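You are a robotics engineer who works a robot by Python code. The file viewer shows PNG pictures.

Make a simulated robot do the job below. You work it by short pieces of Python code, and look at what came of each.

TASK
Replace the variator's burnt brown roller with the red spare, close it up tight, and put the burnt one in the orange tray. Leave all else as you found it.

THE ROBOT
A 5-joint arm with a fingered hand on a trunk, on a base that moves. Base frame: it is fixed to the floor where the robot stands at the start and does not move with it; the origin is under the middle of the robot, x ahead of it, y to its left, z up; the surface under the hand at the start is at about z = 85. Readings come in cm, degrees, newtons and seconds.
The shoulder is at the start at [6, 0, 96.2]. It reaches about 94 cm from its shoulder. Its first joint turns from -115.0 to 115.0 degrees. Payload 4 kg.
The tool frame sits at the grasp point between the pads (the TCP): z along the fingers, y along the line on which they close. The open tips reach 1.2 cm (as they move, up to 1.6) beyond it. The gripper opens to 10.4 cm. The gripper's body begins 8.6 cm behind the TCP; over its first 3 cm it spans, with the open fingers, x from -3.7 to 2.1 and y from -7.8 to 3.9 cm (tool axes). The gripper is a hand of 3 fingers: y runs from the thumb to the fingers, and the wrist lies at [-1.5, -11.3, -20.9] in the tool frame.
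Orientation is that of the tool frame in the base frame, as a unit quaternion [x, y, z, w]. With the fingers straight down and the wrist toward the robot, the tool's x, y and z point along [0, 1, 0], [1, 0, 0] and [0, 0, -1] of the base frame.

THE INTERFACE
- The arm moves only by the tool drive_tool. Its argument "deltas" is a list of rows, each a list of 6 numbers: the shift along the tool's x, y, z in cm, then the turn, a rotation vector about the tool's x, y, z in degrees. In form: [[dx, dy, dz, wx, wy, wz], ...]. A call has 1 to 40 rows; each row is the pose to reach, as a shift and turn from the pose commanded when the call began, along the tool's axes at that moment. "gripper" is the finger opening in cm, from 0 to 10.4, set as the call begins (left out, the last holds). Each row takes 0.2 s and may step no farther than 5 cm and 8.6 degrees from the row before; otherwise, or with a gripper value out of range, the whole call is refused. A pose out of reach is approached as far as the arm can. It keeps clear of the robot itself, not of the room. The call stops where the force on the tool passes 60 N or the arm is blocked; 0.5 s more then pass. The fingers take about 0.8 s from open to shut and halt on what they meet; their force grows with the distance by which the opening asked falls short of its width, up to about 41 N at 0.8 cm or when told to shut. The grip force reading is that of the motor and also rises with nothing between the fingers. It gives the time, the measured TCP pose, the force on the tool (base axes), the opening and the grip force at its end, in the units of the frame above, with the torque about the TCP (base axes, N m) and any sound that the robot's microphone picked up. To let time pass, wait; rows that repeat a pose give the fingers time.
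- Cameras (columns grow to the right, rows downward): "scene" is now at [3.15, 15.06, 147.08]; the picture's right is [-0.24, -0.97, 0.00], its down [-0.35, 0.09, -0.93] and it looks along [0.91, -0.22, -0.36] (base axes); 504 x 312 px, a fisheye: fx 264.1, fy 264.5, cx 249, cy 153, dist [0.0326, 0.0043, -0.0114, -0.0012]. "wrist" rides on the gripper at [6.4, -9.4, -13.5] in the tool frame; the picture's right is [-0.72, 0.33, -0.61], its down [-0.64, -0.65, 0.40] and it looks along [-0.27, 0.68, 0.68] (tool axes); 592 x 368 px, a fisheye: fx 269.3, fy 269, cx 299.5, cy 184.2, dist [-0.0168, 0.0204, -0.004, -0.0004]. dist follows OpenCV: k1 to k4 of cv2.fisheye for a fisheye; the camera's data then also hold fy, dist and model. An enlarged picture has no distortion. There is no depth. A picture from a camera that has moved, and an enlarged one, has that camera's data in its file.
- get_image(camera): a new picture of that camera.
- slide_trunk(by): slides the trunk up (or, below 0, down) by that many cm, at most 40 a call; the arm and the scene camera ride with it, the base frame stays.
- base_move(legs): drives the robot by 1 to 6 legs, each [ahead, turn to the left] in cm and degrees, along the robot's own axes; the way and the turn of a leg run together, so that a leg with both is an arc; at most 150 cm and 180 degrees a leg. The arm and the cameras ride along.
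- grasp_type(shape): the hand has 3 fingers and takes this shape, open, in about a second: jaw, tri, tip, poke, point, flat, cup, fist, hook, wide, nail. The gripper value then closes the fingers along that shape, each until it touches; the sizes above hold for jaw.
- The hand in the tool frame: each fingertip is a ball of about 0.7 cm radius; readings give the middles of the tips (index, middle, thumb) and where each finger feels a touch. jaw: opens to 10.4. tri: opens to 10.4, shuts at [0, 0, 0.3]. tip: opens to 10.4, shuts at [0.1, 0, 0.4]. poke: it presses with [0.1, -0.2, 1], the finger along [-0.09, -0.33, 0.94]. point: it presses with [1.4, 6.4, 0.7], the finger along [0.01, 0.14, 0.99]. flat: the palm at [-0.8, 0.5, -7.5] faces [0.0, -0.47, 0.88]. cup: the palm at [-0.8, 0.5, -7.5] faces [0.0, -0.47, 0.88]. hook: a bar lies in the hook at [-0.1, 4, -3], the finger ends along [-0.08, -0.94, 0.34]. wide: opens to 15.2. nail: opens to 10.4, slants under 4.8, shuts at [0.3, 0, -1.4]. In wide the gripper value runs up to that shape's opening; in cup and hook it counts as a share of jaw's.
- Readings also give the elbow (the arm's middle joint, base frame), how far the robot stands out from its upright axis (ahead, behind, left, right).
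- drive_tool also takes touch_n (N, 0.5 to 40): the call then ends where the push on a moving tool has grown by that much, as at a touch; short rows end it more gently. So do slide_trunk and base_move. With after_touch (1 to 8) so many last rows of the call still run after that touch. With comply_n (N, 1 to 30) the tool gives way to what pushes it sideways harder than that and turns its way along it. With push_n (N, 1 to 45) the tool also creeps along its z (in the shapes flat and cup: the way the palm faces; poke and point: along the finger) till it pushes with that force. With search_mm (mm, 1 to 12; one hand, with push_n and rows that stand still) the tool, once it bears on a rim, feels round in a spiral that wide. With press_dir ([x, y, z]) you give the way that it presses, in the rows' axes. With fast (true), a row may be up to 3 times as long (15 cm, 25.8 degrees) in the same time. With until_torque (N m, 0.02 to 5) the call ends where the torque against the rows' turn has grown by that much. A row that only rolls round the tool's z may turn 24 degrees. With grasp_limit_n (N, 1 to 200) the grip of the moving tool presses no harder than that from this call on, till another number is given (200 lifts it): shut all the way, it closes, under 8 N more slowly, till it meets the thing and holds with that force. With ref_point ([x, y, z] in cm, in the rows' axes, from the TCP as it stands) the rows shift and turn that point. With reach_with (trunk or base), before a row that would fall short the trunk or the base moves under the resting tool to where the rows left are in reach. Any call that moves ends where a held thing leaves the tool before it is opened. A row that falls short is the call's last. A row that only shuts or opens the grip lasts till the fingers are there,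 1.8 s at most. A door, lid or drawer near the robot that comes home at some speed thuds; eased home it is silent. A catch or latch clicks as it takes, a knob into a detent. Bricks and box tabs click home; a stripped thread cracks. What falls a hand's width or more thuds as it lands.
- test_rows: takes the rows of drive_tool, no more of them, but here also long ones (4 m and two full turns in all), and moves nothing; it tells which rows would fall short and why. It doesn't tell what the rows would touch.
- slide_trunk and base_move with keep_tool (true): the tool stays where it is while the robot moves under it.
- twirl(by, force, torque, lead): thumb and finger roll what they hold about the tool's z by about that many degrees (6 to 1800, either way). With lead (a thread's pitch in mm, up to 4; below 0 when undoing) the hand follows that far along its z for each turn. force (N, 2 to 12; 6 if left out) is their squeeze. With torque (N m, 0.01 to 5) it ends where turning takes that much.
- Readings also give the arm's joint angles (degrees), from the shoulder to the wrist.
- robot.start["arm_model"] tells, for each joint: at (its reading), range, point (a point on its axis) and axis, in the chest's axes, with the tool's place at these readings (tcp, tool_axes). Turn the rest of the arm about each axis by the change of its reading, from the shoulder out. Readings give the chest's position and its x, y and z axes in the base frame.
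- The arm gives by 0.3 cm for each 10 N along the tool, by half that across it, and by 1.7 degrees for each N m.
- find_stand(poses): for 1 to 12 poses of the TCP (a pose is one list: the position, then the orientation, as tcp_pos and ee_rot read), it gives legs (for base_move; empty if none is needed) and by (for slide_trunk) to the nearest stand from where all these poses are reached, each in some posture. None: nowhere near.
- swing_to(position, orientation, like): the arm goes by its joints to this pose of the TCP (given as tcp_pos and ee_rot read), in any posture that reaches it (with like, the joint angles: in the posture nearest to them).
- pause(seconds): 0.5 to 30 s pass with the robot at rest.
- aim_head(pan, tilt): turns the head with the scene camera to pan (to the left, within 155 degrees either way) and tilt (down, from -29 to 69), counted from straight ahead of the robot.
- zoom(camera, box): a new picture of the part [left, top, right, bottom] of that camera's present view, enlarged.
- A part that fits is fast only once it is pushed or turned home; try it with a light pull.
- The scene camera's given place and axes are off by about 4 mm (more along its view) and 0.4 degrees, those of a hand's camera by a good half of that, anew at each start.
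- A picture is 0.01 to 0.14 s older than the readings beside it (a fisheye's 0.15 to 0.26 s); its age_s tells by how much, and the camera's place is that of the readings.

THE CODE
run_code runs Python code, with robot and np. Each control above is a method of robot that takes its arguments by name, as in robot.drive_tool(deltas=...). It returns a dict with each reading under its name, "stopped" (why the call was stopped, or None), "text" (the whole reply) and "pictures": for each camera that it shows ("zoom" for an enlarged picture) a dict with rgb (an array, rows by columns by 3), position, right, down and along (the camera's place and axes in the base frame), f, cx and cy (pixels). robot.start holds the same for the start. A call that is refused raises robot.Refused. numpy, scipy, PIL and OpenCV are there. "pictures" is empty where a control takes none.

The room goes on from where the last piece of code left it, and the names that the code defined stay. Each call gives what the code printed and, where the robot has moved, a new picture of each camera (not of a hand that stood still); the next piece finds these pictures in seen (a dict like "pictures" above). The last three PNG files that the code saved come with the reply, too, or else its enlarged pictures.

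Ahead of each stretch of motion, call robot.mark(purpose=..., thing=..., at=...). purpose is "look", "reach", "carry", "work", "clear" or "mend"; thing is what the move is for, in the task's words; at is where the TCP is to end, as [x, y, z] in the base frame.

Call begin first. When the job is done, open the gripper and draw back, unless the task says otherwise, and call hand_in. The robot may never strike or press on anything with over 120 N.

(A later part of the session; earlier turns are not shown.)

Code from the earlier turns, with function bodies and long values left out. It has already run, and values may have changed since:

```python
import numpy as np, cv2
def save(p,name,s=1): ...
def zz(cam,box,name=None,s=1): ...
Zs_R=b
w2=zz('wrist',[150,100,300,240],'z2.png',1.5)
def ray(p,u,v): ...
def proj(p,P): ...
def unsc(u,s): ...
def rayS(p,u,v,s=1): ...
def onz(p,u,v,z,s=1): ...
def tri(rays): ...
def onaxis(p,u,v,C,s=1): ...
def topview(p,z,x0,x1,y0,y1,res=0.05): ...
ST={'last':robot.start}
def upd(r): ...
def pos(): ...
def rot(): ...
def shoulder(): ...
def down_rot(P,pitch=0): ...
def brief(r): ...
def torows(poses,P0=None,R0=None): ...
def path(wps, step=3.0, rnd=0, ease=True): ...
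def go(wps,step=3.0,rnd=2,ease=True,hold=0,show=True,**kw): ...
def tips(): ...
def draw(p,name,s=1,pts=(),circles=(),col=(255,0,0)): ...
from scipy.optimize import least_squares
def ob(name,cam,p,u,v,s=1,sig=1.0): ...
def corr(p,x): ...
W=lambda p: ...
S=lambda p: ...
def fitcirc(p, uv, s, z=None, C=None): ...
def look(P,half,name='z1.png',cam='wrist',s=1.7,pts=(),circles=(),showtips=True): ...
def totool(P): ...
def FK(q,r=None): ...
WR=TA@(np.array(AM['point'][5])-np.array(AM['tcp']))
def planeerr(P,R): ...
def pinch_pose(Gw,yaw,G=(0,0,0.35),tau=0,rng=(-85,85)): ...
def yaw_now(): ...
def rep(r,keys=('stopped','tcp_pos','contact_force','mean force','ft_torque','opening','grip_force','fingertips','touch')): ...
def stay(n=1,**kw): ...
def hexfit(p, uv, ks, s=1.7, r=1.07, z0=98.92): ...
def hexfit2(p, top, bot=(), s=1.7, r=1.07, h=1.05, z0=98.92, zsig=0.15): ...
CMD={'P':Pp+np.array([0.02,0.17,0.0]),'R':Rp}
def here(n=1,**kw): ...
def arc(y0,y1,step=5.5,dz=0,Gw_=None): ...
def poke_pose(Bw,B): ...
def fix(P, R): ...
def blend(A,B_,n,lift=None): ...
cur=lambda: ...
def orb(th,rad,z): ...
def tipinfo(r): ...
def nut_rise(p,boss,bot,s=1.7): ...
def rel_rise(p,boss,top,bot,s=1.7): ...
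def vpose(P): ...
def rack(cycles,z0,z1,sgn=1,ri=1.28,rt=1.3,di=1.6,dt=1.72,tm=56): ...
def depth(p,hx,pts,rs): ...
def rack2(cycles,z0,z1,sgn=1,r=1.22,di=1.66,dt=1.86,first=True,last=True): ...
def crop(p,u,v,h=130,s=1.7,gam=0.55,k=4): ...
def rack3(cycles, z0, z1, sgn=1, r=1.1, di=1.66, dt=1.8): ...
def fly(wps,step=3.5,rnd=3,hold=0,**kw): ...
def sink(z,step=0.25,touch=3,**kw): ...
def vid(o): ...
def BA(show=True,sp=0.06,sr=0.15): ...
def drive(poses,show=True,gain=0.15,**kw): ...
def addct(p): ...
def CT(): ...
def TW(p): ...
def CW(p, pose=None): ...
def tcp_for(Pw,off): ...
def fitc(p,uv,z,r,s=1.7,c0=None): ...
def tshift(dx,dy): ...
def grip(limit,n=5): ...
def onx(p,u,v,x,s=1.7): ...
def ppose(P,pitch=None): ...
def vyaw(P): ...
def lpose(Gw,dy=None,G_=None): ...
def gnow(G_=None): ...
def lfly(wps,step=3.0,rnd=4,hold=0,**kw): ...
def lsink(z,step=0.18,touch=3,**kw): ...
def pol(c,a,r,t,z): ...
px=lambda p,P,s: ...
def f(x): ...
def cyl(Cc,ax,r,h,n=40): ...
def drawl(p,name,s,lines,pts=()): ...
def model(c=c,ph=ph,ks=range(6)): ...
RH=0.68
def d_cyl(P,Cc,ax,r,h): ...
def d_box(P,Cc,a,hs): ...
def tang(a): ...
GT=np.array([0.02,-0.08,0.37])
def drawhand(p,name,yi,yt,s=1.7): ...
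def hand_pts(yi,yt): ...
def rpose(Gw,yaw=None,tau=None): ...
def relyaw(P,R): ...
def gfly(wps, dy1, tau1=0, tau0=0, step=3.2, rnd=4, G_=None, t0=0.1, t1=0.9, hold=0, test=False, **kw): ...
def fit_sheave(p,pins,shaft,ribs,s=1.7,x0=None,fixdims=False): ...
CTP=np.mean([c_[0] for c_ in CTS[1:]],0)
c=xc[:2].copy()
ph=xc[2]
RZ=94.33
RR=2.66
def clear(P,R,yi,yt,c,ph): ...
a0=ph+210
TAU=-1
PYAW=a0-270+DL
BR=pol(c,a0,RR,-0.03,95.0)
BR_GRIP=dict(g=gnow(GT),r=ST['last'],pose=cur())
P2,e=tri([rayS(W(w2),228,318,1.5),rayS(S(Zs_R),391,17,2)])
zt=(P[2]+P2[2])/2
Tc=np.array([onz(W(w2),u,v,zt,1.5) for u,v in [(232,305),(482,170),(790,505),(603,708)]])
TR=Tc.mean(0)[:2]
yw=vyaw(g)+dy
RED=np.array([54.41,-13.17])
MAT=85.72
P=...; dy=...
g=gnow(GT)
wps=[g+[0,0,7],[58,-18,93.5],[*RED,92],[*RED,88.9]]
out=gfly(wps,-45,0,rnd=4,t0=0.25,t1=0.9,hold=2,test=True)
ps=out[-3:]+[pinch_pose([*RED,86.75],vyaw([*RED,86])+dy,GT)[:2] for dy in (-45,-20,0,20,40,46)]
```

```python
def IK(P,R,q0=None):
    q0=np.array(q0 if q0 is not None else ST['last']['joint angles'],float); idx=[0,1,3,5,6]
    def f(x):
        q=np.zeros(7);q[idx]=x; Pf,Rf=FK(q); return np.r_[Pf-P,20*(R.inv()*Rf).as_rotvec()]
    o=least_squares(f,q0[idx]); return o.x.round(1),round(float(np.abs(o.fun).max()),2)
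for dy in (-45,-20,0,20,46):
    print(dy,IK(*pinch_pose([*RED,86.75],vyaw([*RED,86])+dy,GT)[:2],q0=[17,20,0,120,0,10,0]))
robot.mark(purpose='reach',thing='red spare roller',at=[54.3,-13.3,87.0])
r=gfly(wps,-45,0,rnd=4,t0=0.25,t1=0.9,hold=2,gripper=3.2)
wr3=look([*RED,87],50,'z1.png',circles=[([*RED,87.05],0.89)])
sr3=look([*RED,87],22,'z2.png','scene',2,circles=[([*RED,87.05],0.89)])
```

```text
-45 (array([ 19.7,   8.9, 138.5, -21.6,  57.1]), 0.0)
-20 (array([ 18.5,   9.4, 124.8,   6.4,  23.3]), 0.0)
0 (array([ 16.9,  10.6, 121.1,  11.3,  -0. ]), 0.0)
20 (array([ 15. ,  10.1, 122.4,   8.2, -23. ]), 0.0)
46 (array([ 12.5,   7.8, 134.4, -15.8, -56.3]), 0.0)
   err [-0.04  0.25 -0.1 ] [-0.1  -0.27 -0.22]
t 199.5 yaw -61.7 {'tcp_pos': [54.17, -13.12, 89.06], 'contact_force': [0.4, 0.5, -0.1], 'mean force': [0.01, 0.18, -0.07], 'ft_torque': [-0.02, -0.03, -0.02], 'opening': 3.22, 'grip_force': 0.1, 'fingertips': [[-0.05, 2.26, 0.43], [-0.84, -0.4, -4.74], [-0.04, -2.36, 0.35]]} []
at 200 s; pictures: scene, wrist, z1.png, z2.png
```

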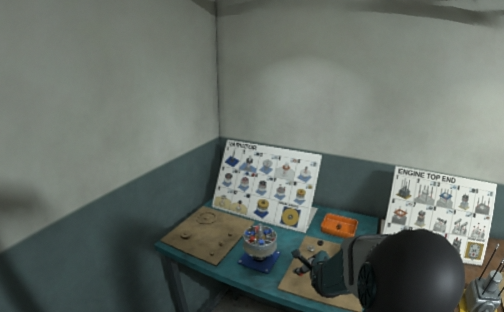

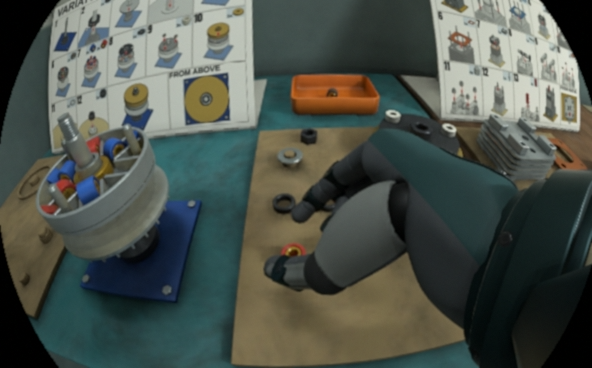

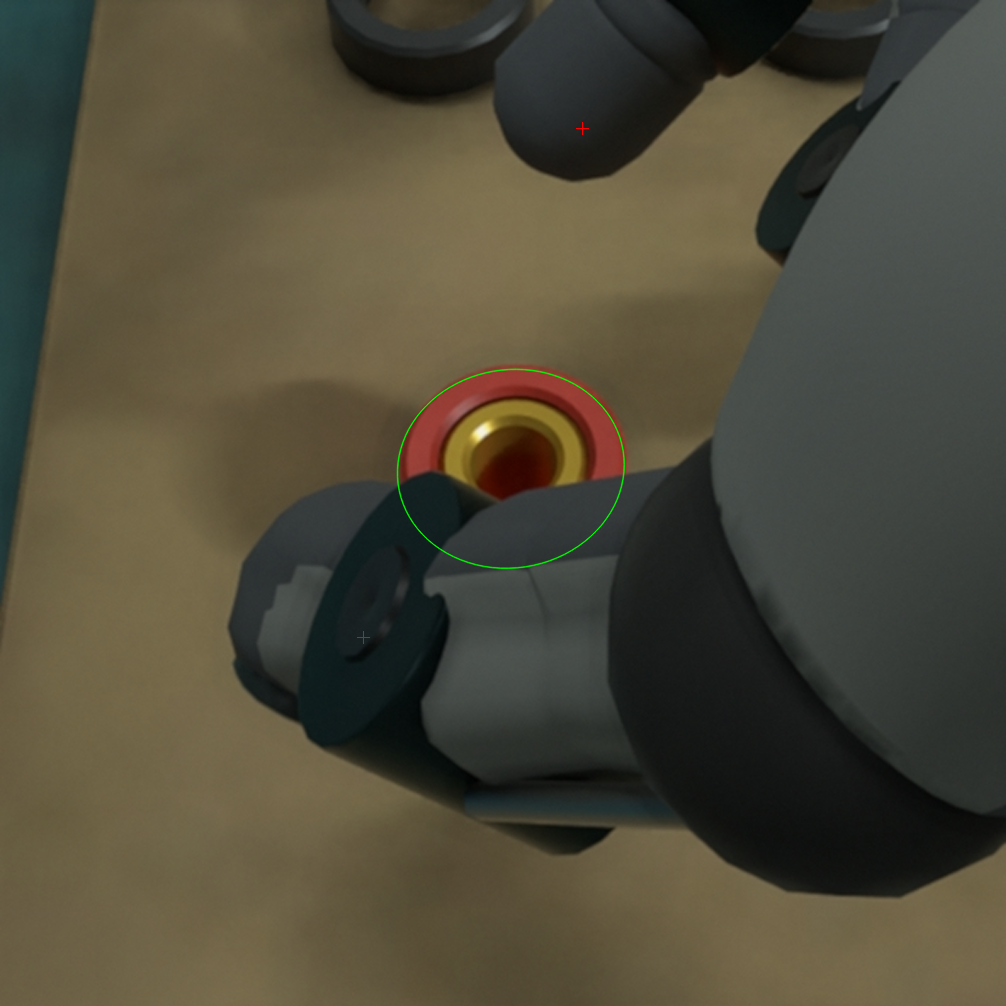

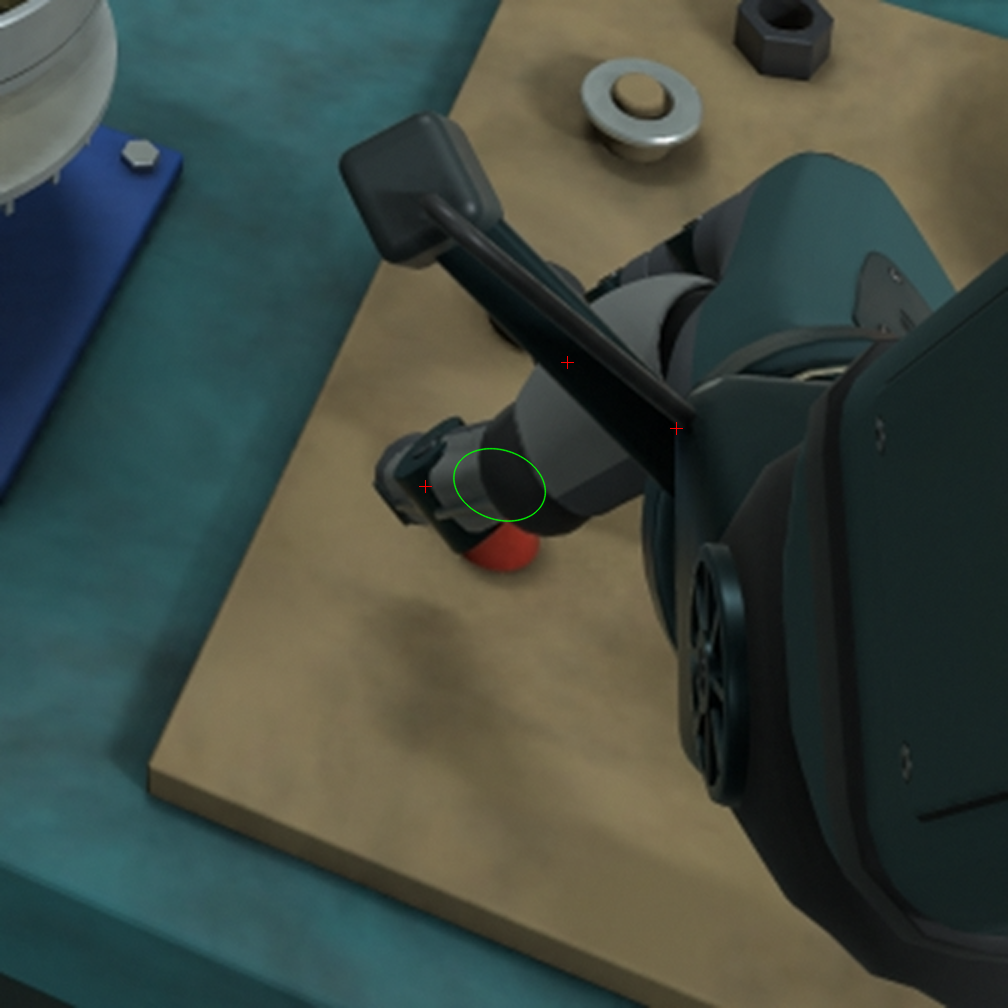

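```python
Rc=onz(CW(wr3),514,462,87.05,1.7); print(Rc,onz(W(wr3),514,462,87.05,1.7),gnow(GT))
RG=0.7*Rc[:2]+0.3*RED
yw=vyaw([*RG,86])-45
r=drive([rpose([*RG,z],yw,0) for z in (88.5,87.9,87.4,87.1,86.9,86.75,86.62,86.5,86.5)],touch_n=2); print(gnow(GT))
r=grip(6,6)
wr4=look(gnow(GT),45,'z1.png')
```

```text
[ 54.37 -13.27  87.05] [ 54.41 -13.21  87.05] [ 54.4  -13.13  88.89]
   cmd [ 54.18 -13.43  87.  ]
t 201.7 yaw -62.0 {'stopped': "stopped in row 8: the force on the tool changed by as much as was asked; the commanded pose now lies on the row's line, as far along as the tool got", 'tcp_pos': [54.18, -13.39, 87.0], 'contact_force': [0.0, -0.8, 0.5], 'ft_torque': [0.01, 0.02, -0.01], 'opening': 3.26, 'grip_force': 0.0, 'fingertips': [[-0.05, 2.26, 0.43], [-0.84, -0.4, -4.74], [-0.04, -2.36, 0.35]], 'touch': [None, None, [-0.45, -2.6, 1.22]]} []
[ 54.38 -13.24  86.74]
   err [-0.01  0.03  0.03] [-0.04  0.03  0.19]
t 203.6 yaw -62.1 {'tcp_pos': [54.17, -13.4, 87.03], 'contact_force': [-0.6, -0.8, 0.5], 'mean force': [-0.14, 0.25, 0.98], 'ft_torque': [0.01, 0.04, -0.02], 'opening': 1.22, 'grip_force': 3.2, 'fingertips': [[0.03, 1.51, 0.38], [-0.85, -0.46, -5.27], [0.13, -1.33, 0.39]], 'touch': [[0.1, 1.0, 0.35], None, [-0.18, -0.96, 0.51]]} []
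   err [-0.02  0.03  0.03] [-0.04  0.03  0.19]
t 204.3 yaw -62.1 {'tcp_pos': [54.16, -13.4, 87.03], 'contact_force': [0.0, 0.4, 0.9], 'mean force': [-0.25, -0.33, 1.22], 'ft_torque': [0.05, 0.05, 0.0], 'opening': 1.22, 'grip_force': 3.3, 'fingertips': [[0.03, 1.51, 0.38], [-0.85, -0.46, -5.27], [0.13, -1.33, 0.39]], 'touch': [[0.13, 1.01, 0.41], None, [-0.13, -1.06, 0.43]]} []
at 204 s; pictures: scene, wrist, z1.png
```

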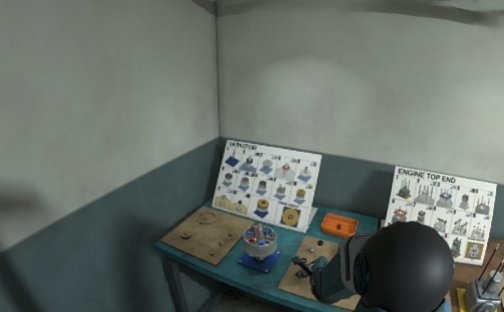

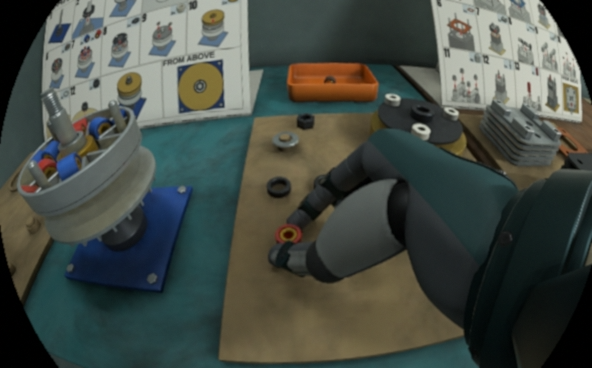

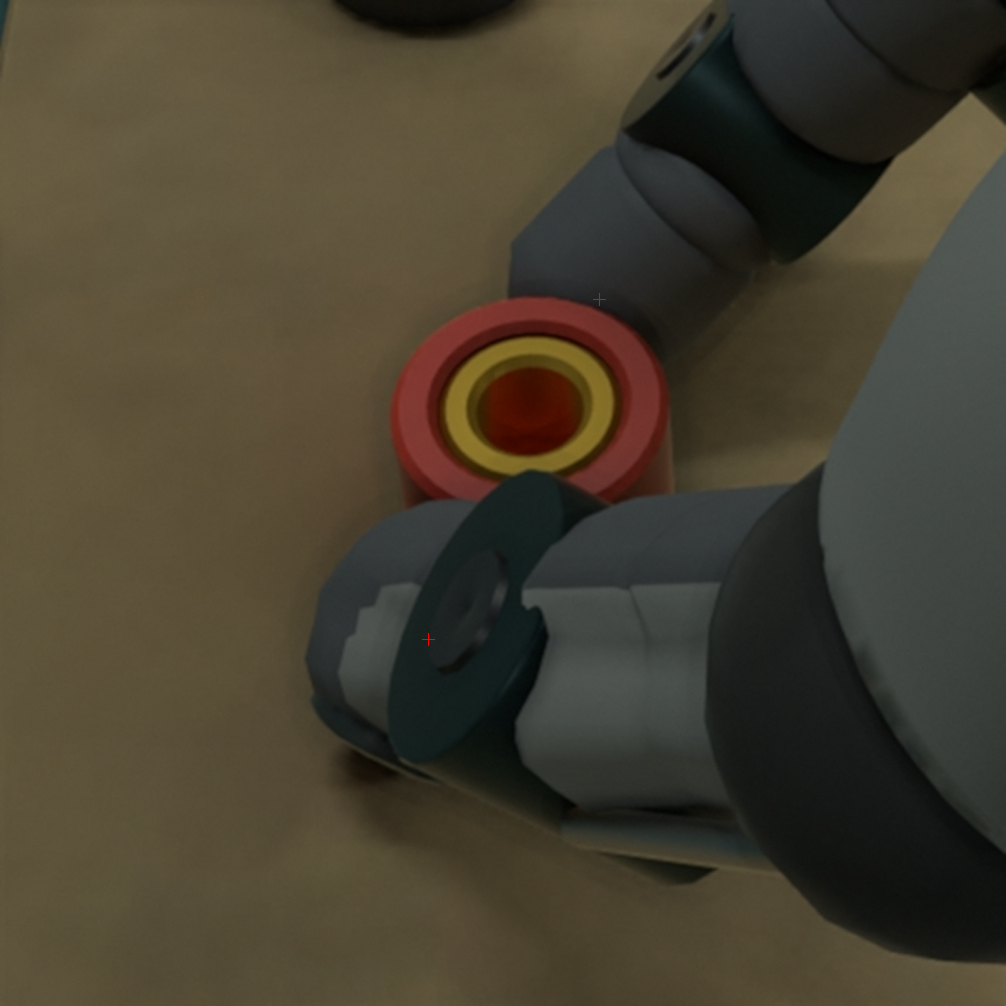

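```python
robot.mark(purpose='work',thing='red spare roller',at=[54.3,-13.3,87.0])
g=gnow(GT); vy=vyaw(g)
def swing(g0,g1,d0,d1,lift=0,maxstep=7.8,tau0=0,tau1=0):
    ts=np.linspace(0,1,200); P=[pinch_pose(g0+(g1-g0)*t,vyaw(g0+(g1-g0)*t)+d0+(d1-d0)*t,GT,tau=tau0+(tau1-tau0)*t)[:2] for t in ts]
    s=np.r_[0,np.cumsum([np.degrees((a_[1].inv()*b_[1]).magnitude()) for a_,b_ in zip(P[:-1],P[1:])])]
    n=int(np.ceil(s[-1]/maxstep*1.25)); u=np.arange(1,n+1)/n
    u=0.6*u+0.4*(3*u*u-2*u**3); out=[]
    for x in u:
        t=np.interp(x*s[-1],s,ts); gw=g0+(g1-g0)*t+[0,0,lift*np.sin(np.pi*x)]
        out.append(pinch_pose(gw,vyaw(gw)+d0+(d1-d0)*t,GT,tau=tau0+(tau1-tau0)*t)[:2])
    return out
ps=[rpose(g+[0,0,dz],vy-45,0) for dz in (0.2,0.5,0.9)]+swing(g+[0,0,0.9],g+[0,0,0.9],-45,47,lift=0.6)
r=drive(ps+[ps[-1]]*2)
wr5=look(gnow(GT),45,'z1.png'); sr5=look(gnow(GT),18,'z2.png','scene',2,showtips=False)
```

```text
err [-0.16 -0.01 -0.06] [0.23 0.41 0.01]
t 209.6 yaw 29.9 {'tcp_pos': [54.17, -13.0, 87.86], 'contact_force': [0.2, 0.3, -0.3], 'mean force': [-0.55, -0.1, 0.41], 'ft_torque': [0.0, -0.02, -0.01], 'opening': 1.21, 'grip_force': 3.2, 'fingertips': [[-0.01, 1.34, 0.33], [-0.85, -0.46, -5.27], [0.07, -1.51, 0.46]], 'touch': [[0.11, 0.92, 0.42], None, [0.0, -0.82, 0.31]]} []
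at 210 s; pictures: scene, wrist, z1.png, z2.png
```

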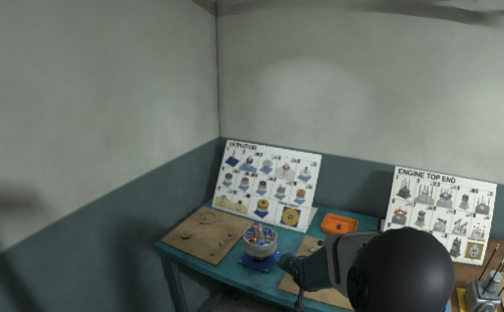

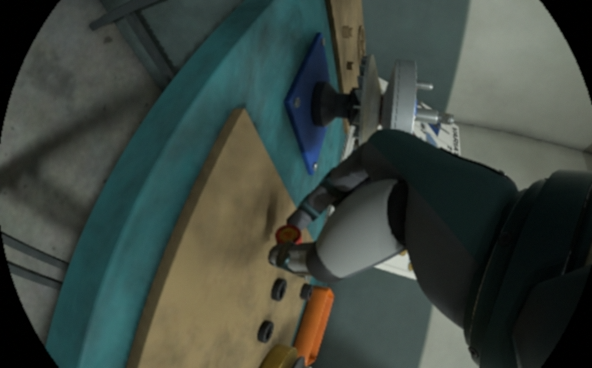

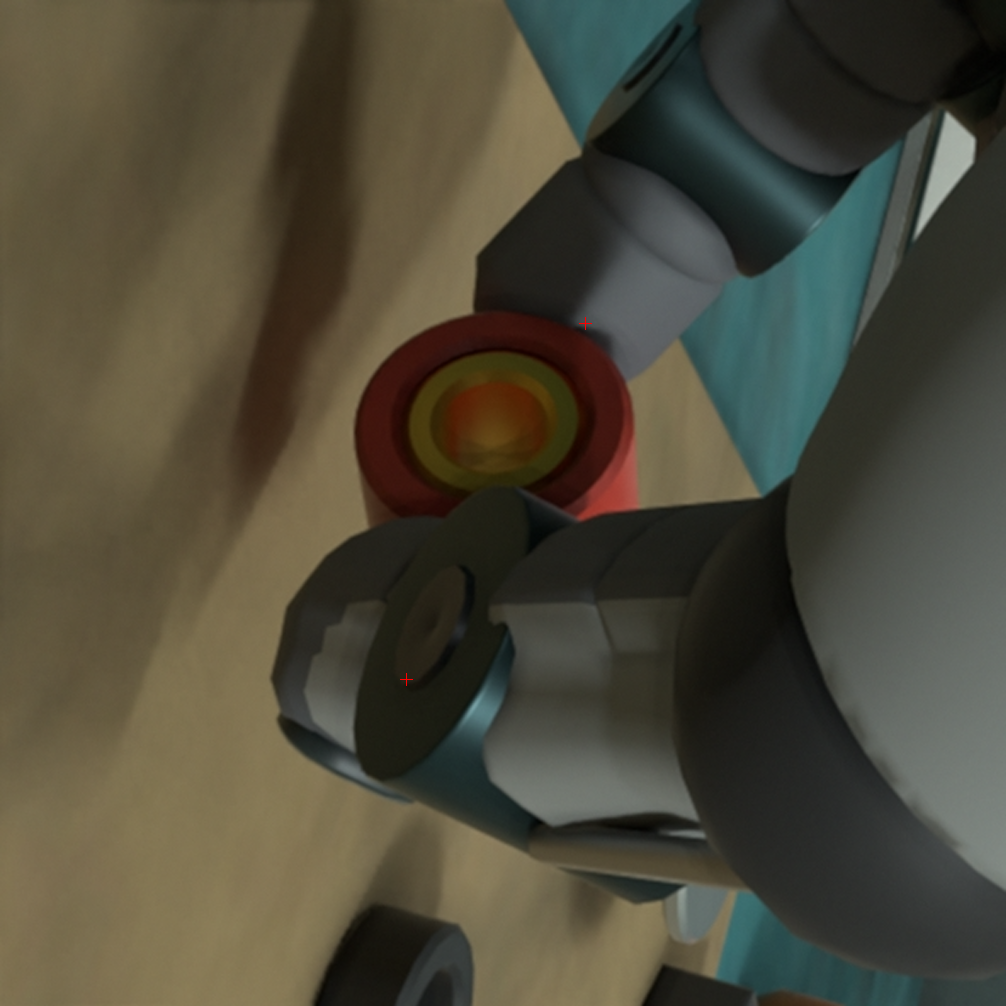

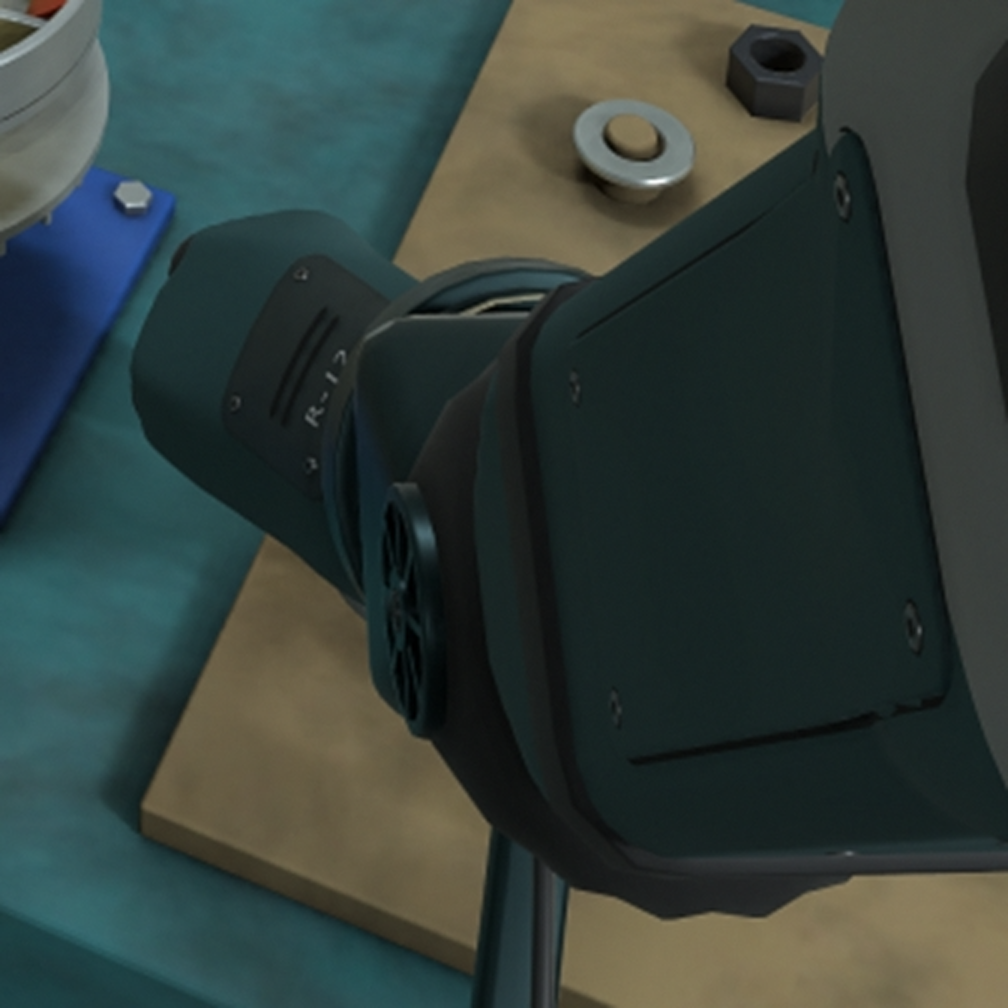

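```python
print(cur()); print(gnow(GT)); print(pos(), vyaw(pos()))
```

```text
(array([ 54.3 , -12.99,  87.91]), Rotation.from_matrix(array([[-0.36,  0.87,  0.35],
                            [ 0.63,  0.5 , -0.6 ],
                            [-0.69, -0.  , -0.72]])))
[ 54.35 -13.24  87.63]
[ 54.17 -13.    87.86] -16.735593804481717
at 210 s; pictures: none, as the robot has not moved
```

```python
z=look(gnow(GT),70,'z1.png')
z2=look(gnow(GT),50,'z2.png',cam='scene',s=2)
from PIL import Image
Image.fromarray(robot.get_image(camera='scene')['pictures']['scene']['rgb']).resize((1008,624)).save('z3.png')
```

```text
at 210 s; pictures: z1.png, z2.png, z3.png
```

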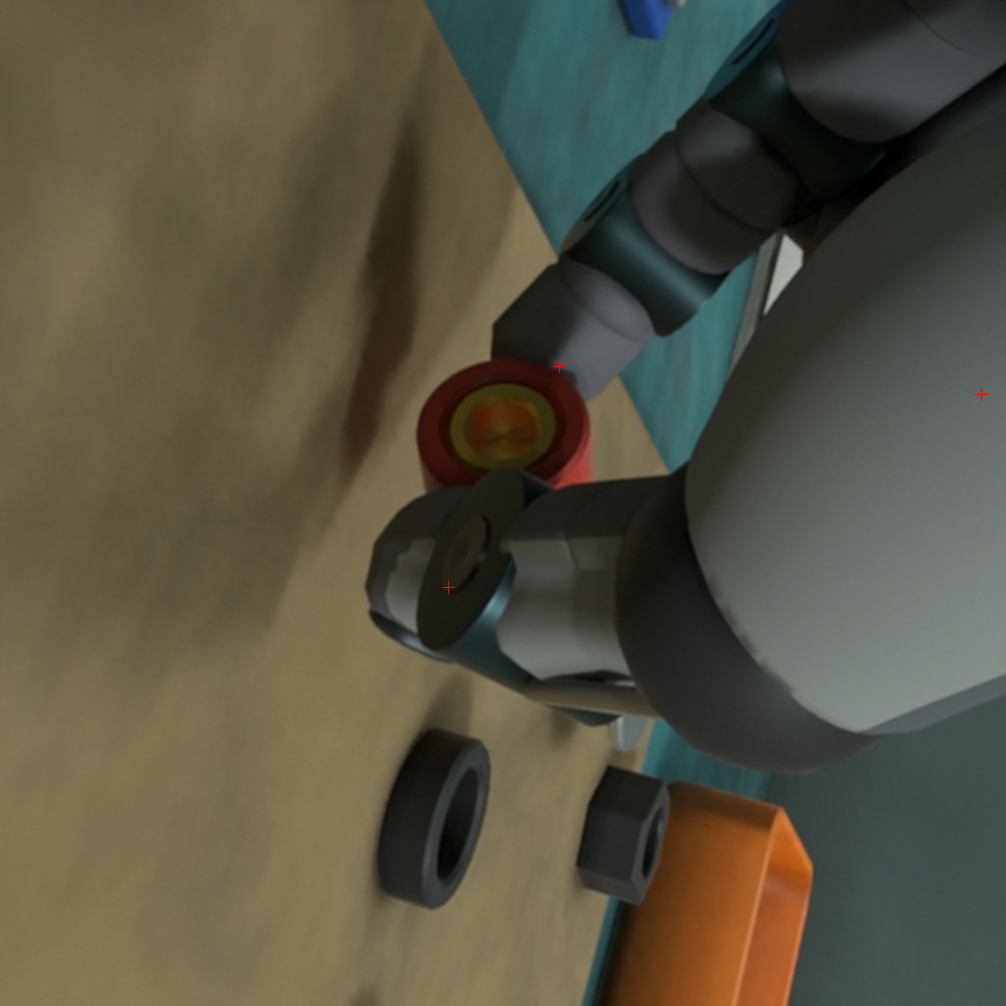

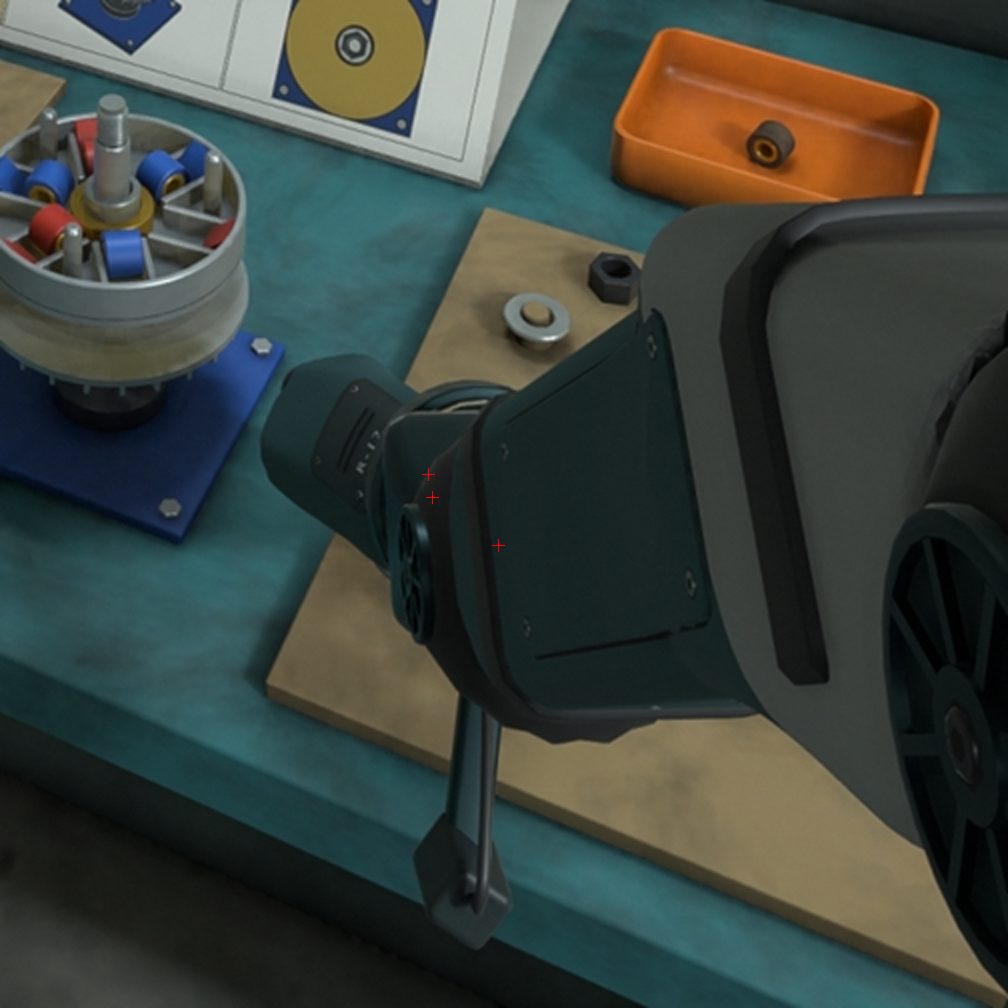

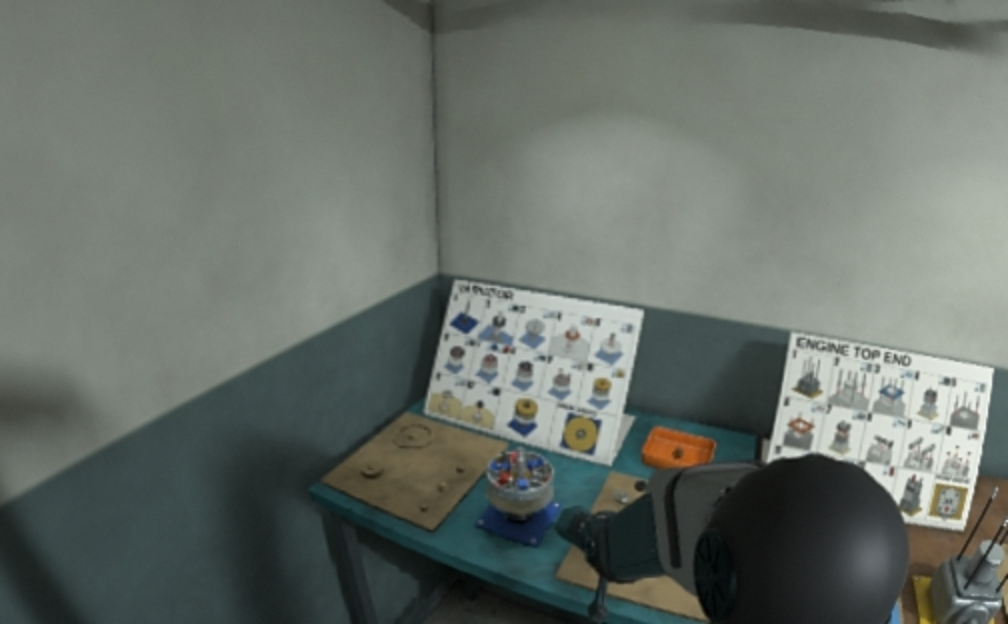

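```python
g=gnow(GT); y=CMD['R'].apply([0,1,0]); yaw=np.degrees(np.arctan2(y[1],y[0])); print(g,yaw)
robot.mark(purpose='carry',thing='red spare roller',at=[float(v) for v in rpose([g[0],g[1],86.65],yaw,0)[0]])
zs=[87.35,87.1,86.95,86.83,86.72,86.62,86.55]
r=drive([rpose([g[0],g[1],z_],yaw,0) for z_ in zs],touch_n=2)
print(gnow(GT), pos()+rot().apply(GT))
z=look(gnow(GT),60,'z1.png')
```

```text
[ 54.35 -13.24  87.63] 30.05494298764508
   cmd [ 54.3  -12.99  86.92]
t 211.8 yaw 29.8 {'stopped': "stopped in row 7: the force on the tool changed by as much as was asked; the commanded pose now lies on the row's line, as far along as the tool got", 'tcp_pos': [54.27, -12.93, 86.92], 'contact_force': [0.1, 0.5, 1.5], 'ft_torque': [0.0, 0.0, 0.0], 'opening': 1.37, 'grip_force': 3.0, 'fingertips': [[-0.05, 1.53, 0.43], [-0.85, -0.46, -5.27], [0.06, -1.41, 0.25]], 'touch': [[-0.01, 1.03, 0.35], None, [0.02, -0.9, 0.31]]} []
[ 54.35 -13.24  86.64] [ 54.32 -13.18  86.64]
at 212 s; pictures: scene, wrist, z1.png
```

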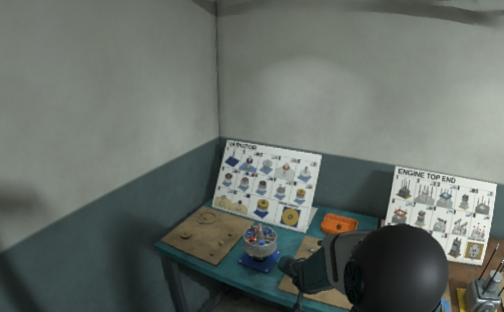

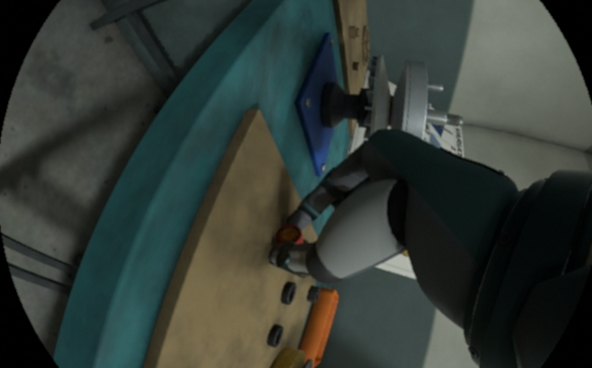

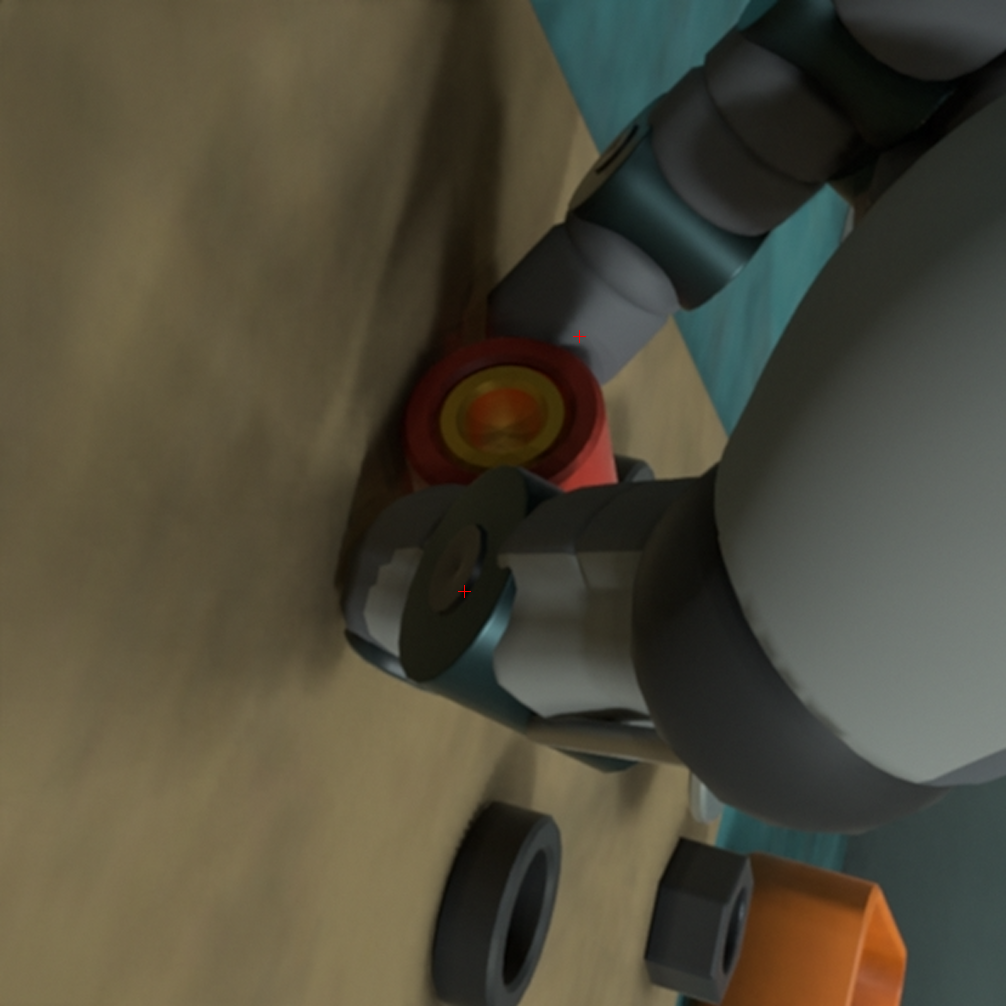

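```python
robot.mark(purpose='clear',thing='red spare roller',at=[float(v) for v in CMD['P']])
r=here(3,gripper=2.3)
z=look(gnow(GT),60,'z1.png'); wl1=z
```

```text
err [-0.03  0.07 -0.02] [ 0.21  0.39 -0.01]
t 213.2 yaw 29.9 {'tcp_pos': [54.27, -12.92, 86.9], 'contact_force': [-0.1, 0.2, -0.6], 'mean force': [-0.19, -0.23, 0.35], 'ft_torque': [0.04, 0.03, 0.03], 'opening': 2.02, 'grip_force': 0.0, 'fingertips': [[0.0, 1.89, 0.37], [-0.85, -0.34, -5.22], [0.0, -1.75, 0.24]]} []
at 213 s; pictures: scene, wrist, z1.png
```

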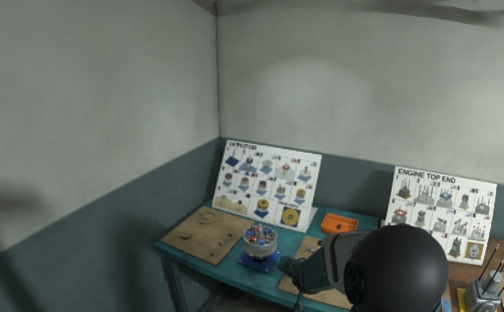

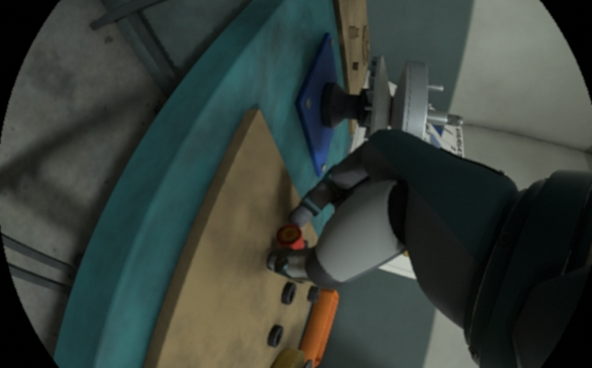

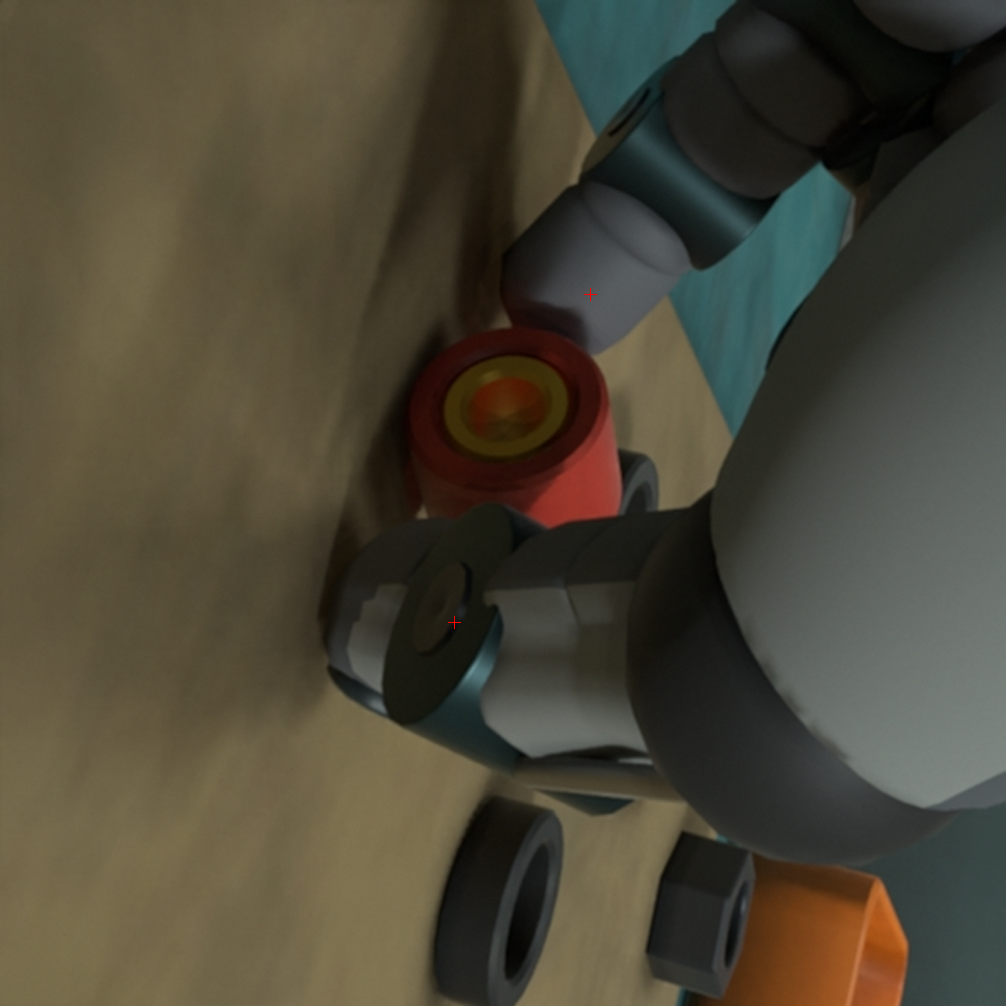

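```python
print(RR,RZ,RH,BR,PYAW,TAU,BR_GRIP,c,ph,a0,MAT)
z=look(gnow(GT),60,'z1.png'); wl2=z
print(np.abs(wl1['rgb'].astype(int)-wl2['rgb']).mean())
p=W(z)
im=z['rgb'].astype(int)
red=(im[...,0]>1.9*im[...,1])&(im[...,0]>40)
Image.fromarray((red*255).astype(np.uint8)).resize((1006,1006)).save('z2.png')
```

```text
2.66 94.33 0.68 [63.95 -5.41 95.  ] -26.955450337872264 -1 {'g': array([63.95, -5.41, 94.95]), 'r': {'stopped': None, 'text': "t: 185.2\ntcp_pos: [63.9, -5.55, 95.47]\nee_rot: [0.844, 0.519, 0.119, -0.06]\ncontact_force: [0.3, -0.1, 4.7]\nmean force: [-0.07, -0.31, 4.91]\nft_torque: [-0.04, -0.07, 0.0]\nopening: 0.73\ngrip_force: 5.1\nshape: tip\nfingertips: [[0.02, 1.11, 0.43], [-0.79, -0.35, -5.63], [-0.02, -1.29, 0.23]]\ntouch: [[0.08, 0.94, 0.71], -, [-0.11, -0.7, 0.28]]\njoint angles: [8.2, 13.8, 0.0, 103.9, 0.0, 21.7, 23.8]\nelbow: [17.44, -1.84, 128.12]\njoints allow a turn about the tool's z of: [0.0, 0.0]\ntrunk travel left (down, up): [-47.5, 51.5]\nrobot x, y, heading: [-0.04, -0.42, 0.1]\nstands out: [67.4, 28.6, 32.6, 32.6]\nchest position: [-0.08, -0.06, 96.18]\nchest axes: [[1.0, 0.0, 0.0003], [0.0, 1.0, -0.0001], [-0.0003, 0.0001, 1.0]]\nhead pan, tilt: [-13.7, 21.1]", 't': 185.2, 'tcp_pos': [63.9, -5.55, 95.47], 'ee_rot': [0.844, 0.519, 0.119, -0.06], 'contact_force': [0.3, -0.1, 4.7], 'mean force': [-0.07, -0.31, 4.91], 'ft_torque': [-0.04, -0.07, 0.0], 'opening': 0.73, 'grip_force': 5.1, 'shape': 'tip', 'fingertips': [[0.02, 1.11, 0.43], [-0.79, -0.35, -5.63], [-0.02, -1.29, 0.23]], 'touch': [[0.08, 0.94, 0.71], None, [-0.11, -0.7, 0.28]], 'joint angles': [8.2, 13.8, 0.0, 103.9, 0.0, 21.7, 23.8], 'elbow': [17.44, -1.84, 128.12], "joints allow a turn about the tool's z of": [0.0, 0.0], 'trunk travel left (down, up)': [-47.5, 51.5], 'robot x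, y, heading': [-0.04, -0.42, 0.1], 'stands out': [67.4, 28.6, 32.6, 32.6], 'chest position': [-0.08, -0.06, 96.18], 'chest axes': [[1.0, 0.0, 0.0003], [0.0, 1.0, -0.0001], [-0.0003, 0.0001, 1.0]], 'head pan, tilt': [-13.7, 21.1], 'pictures': {}}, 'pose': (array([63.96, -5.55, 95.3 ]), Rotation.from_matrix(array([[ 0.43,  0.89,  0.13],
                            [ 0.86, -0.45,  0.23],
                            [ 0.26,  0.02, -0.96]])))} [65.59 -3.31] 22.544549662127743 232.54454966212774 85.72
2.4052047190771852
at 213 s; pictures: z1.png, z2.png
```

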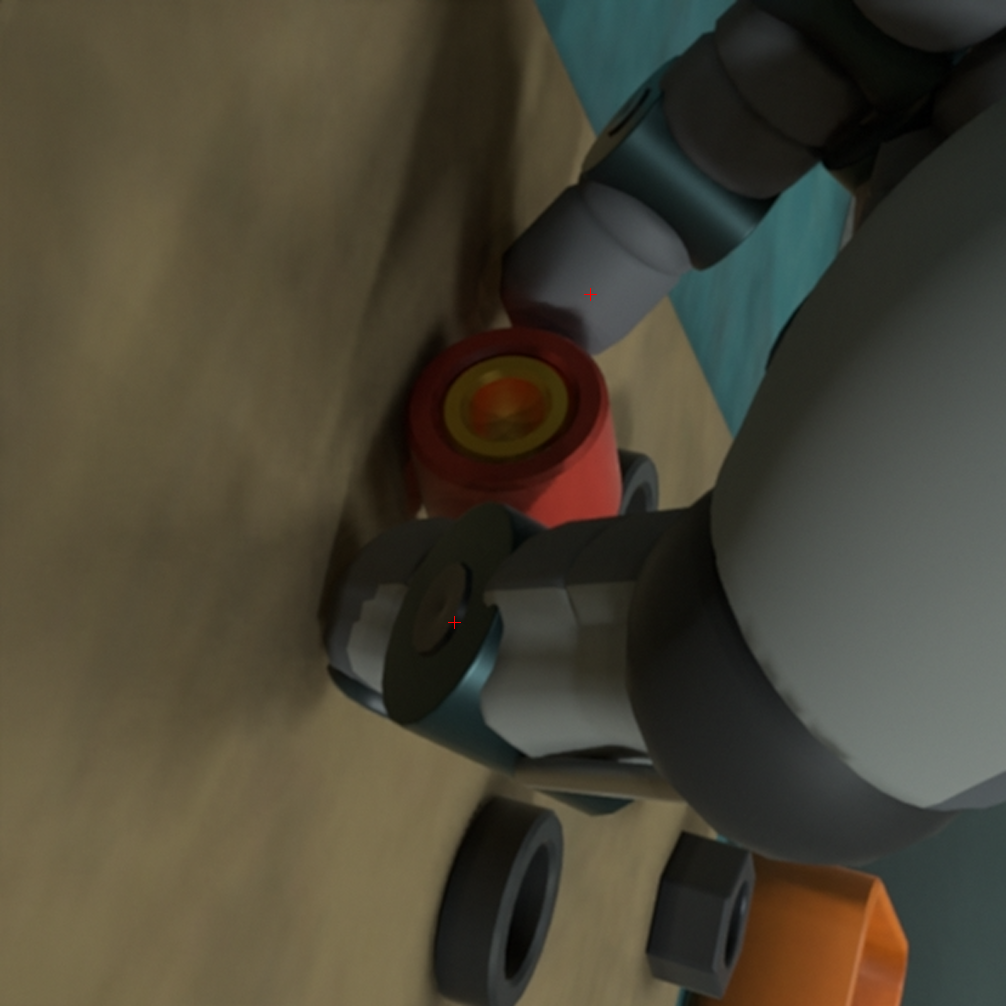

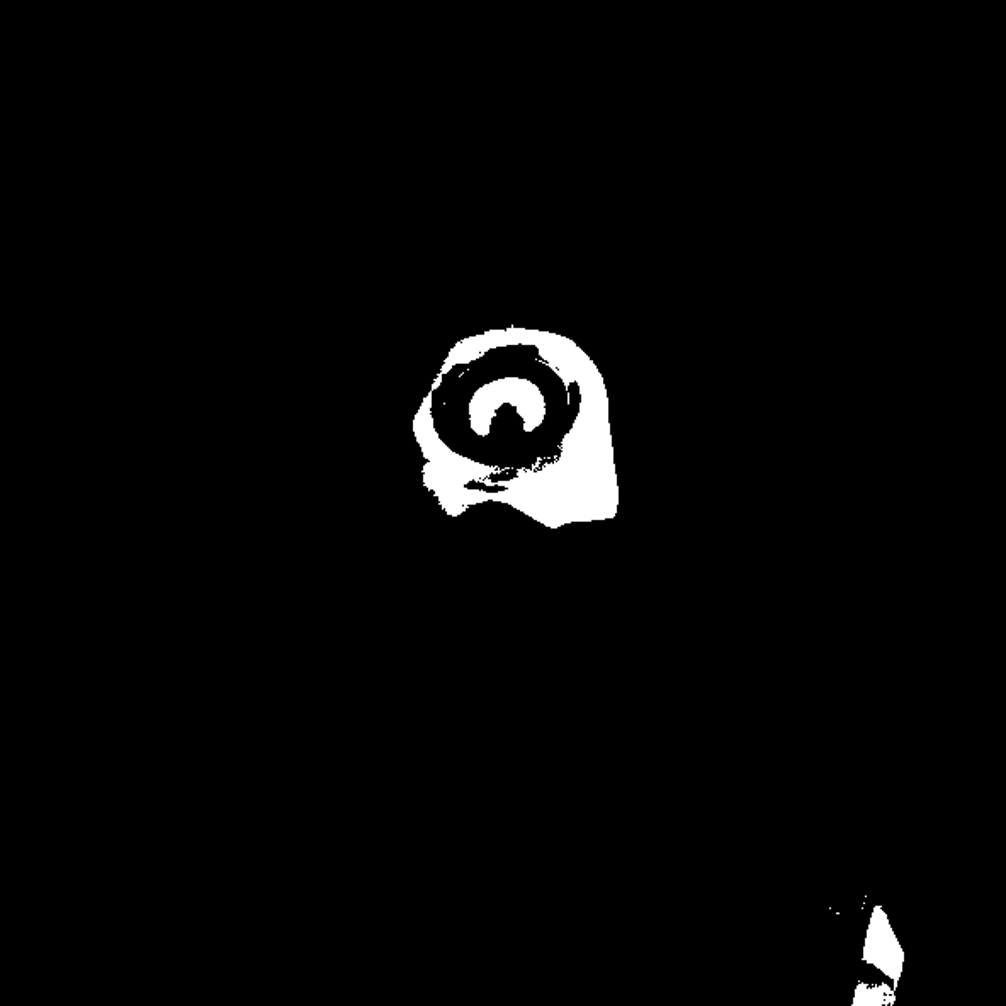

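```python
p=CW(wl2)
Fc=onz(p,506,408,MAT+0.9,1.7); print(Fc, onz(W(wl2),506,408,MAT+0.9,1.7))
best=None
for ay in (-60,-64,-56):
    ax=np.array([np.cos(np.radians(ay)),np.sin(np.radians(ay)),0])
    Cc=Fc+0.68*ax
    print(ay,Cc)
ax=np.array([np.cos(np.radians(-60)),np.sin(np.radians(-60)),0]); SPC=Fc+0.68*ax
drawl(p,'z1.png',1.7,cyl(SPC,ax,0.9,0.68))
# in-hand pose at the track
Pt,Rt=rpose([63.95,-5.41,95.0]); axt=np.array([np.cos(np.radians(a0+90)),np.sin(np.radians(a0+90)),0])
print('axis in tool at the track',Rt.inv().apply(axt), 'down',Rt.inv().apply([0,0,-1]))
for dl in (6,8,10.5):
  for tau in (-3,-1,0,2,4):
    P,R,s=pinch_pose(SPC+[0,0,0.65],-60+dl,GT,tau=tau); print(dl,tau,round(s,1),R.inv().apply(ax),np.degrees(np.arccos(R.inv().apply(ax)@Rt.inv().apply(axt))).round(1))
```

```text
[ 54.14 -12.78  86.62] [ 53.98 -12.53  86.62]
-60 [ 54.48 -13.36  86.62]
-64 [ 54.44 -13.39  86.62]
-56 [ 54.52 -13.34  86.62]
axis in tool at the track [-0.18  0.98 -0.03] down [-0.26 -0.02  0.96]
6 -3 33.0 [-0.12  0.99 -0.01] 3.9
6 -1 31.7 [-0.1   0.99 -0.04] 4.8
6 0 31.0 [-0.09  0.99 -0.05] 5.4
6 2 29.6 [-0.07  0.99 -0.08] 6.8
6 4 28.2 [-0.06  0.99 -0.11] 8.3
8 -3 30.5 [-0.15  0.99 -0.03] 2.0
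8 -1 29.3 [-0.13  0.99 -0.05] 3.2
8 0 28.6 [-0.12  0.99 -0.07] 3.9
8 2 27.3 [-0.11  0.99 -0.09] 5.5
8 4 26.0 [-0.09  0.99 -0.12] 7.2
10.5 -3 27.6 [-0.19  0.98 -0.04] 0.5
10.5 -1 26.5 [-0.17  0.98 -0.07] 2.1
10.5 0 25.9 [-0.16  0.98 -0.08] 2.9
10.5 2 24.7 [-0.15  0.98 -0.11] 4.7
10.5 4 23.5 [-0.14  0.98 -0.14] 6.4
at 213 s; pictures: z1.png
```

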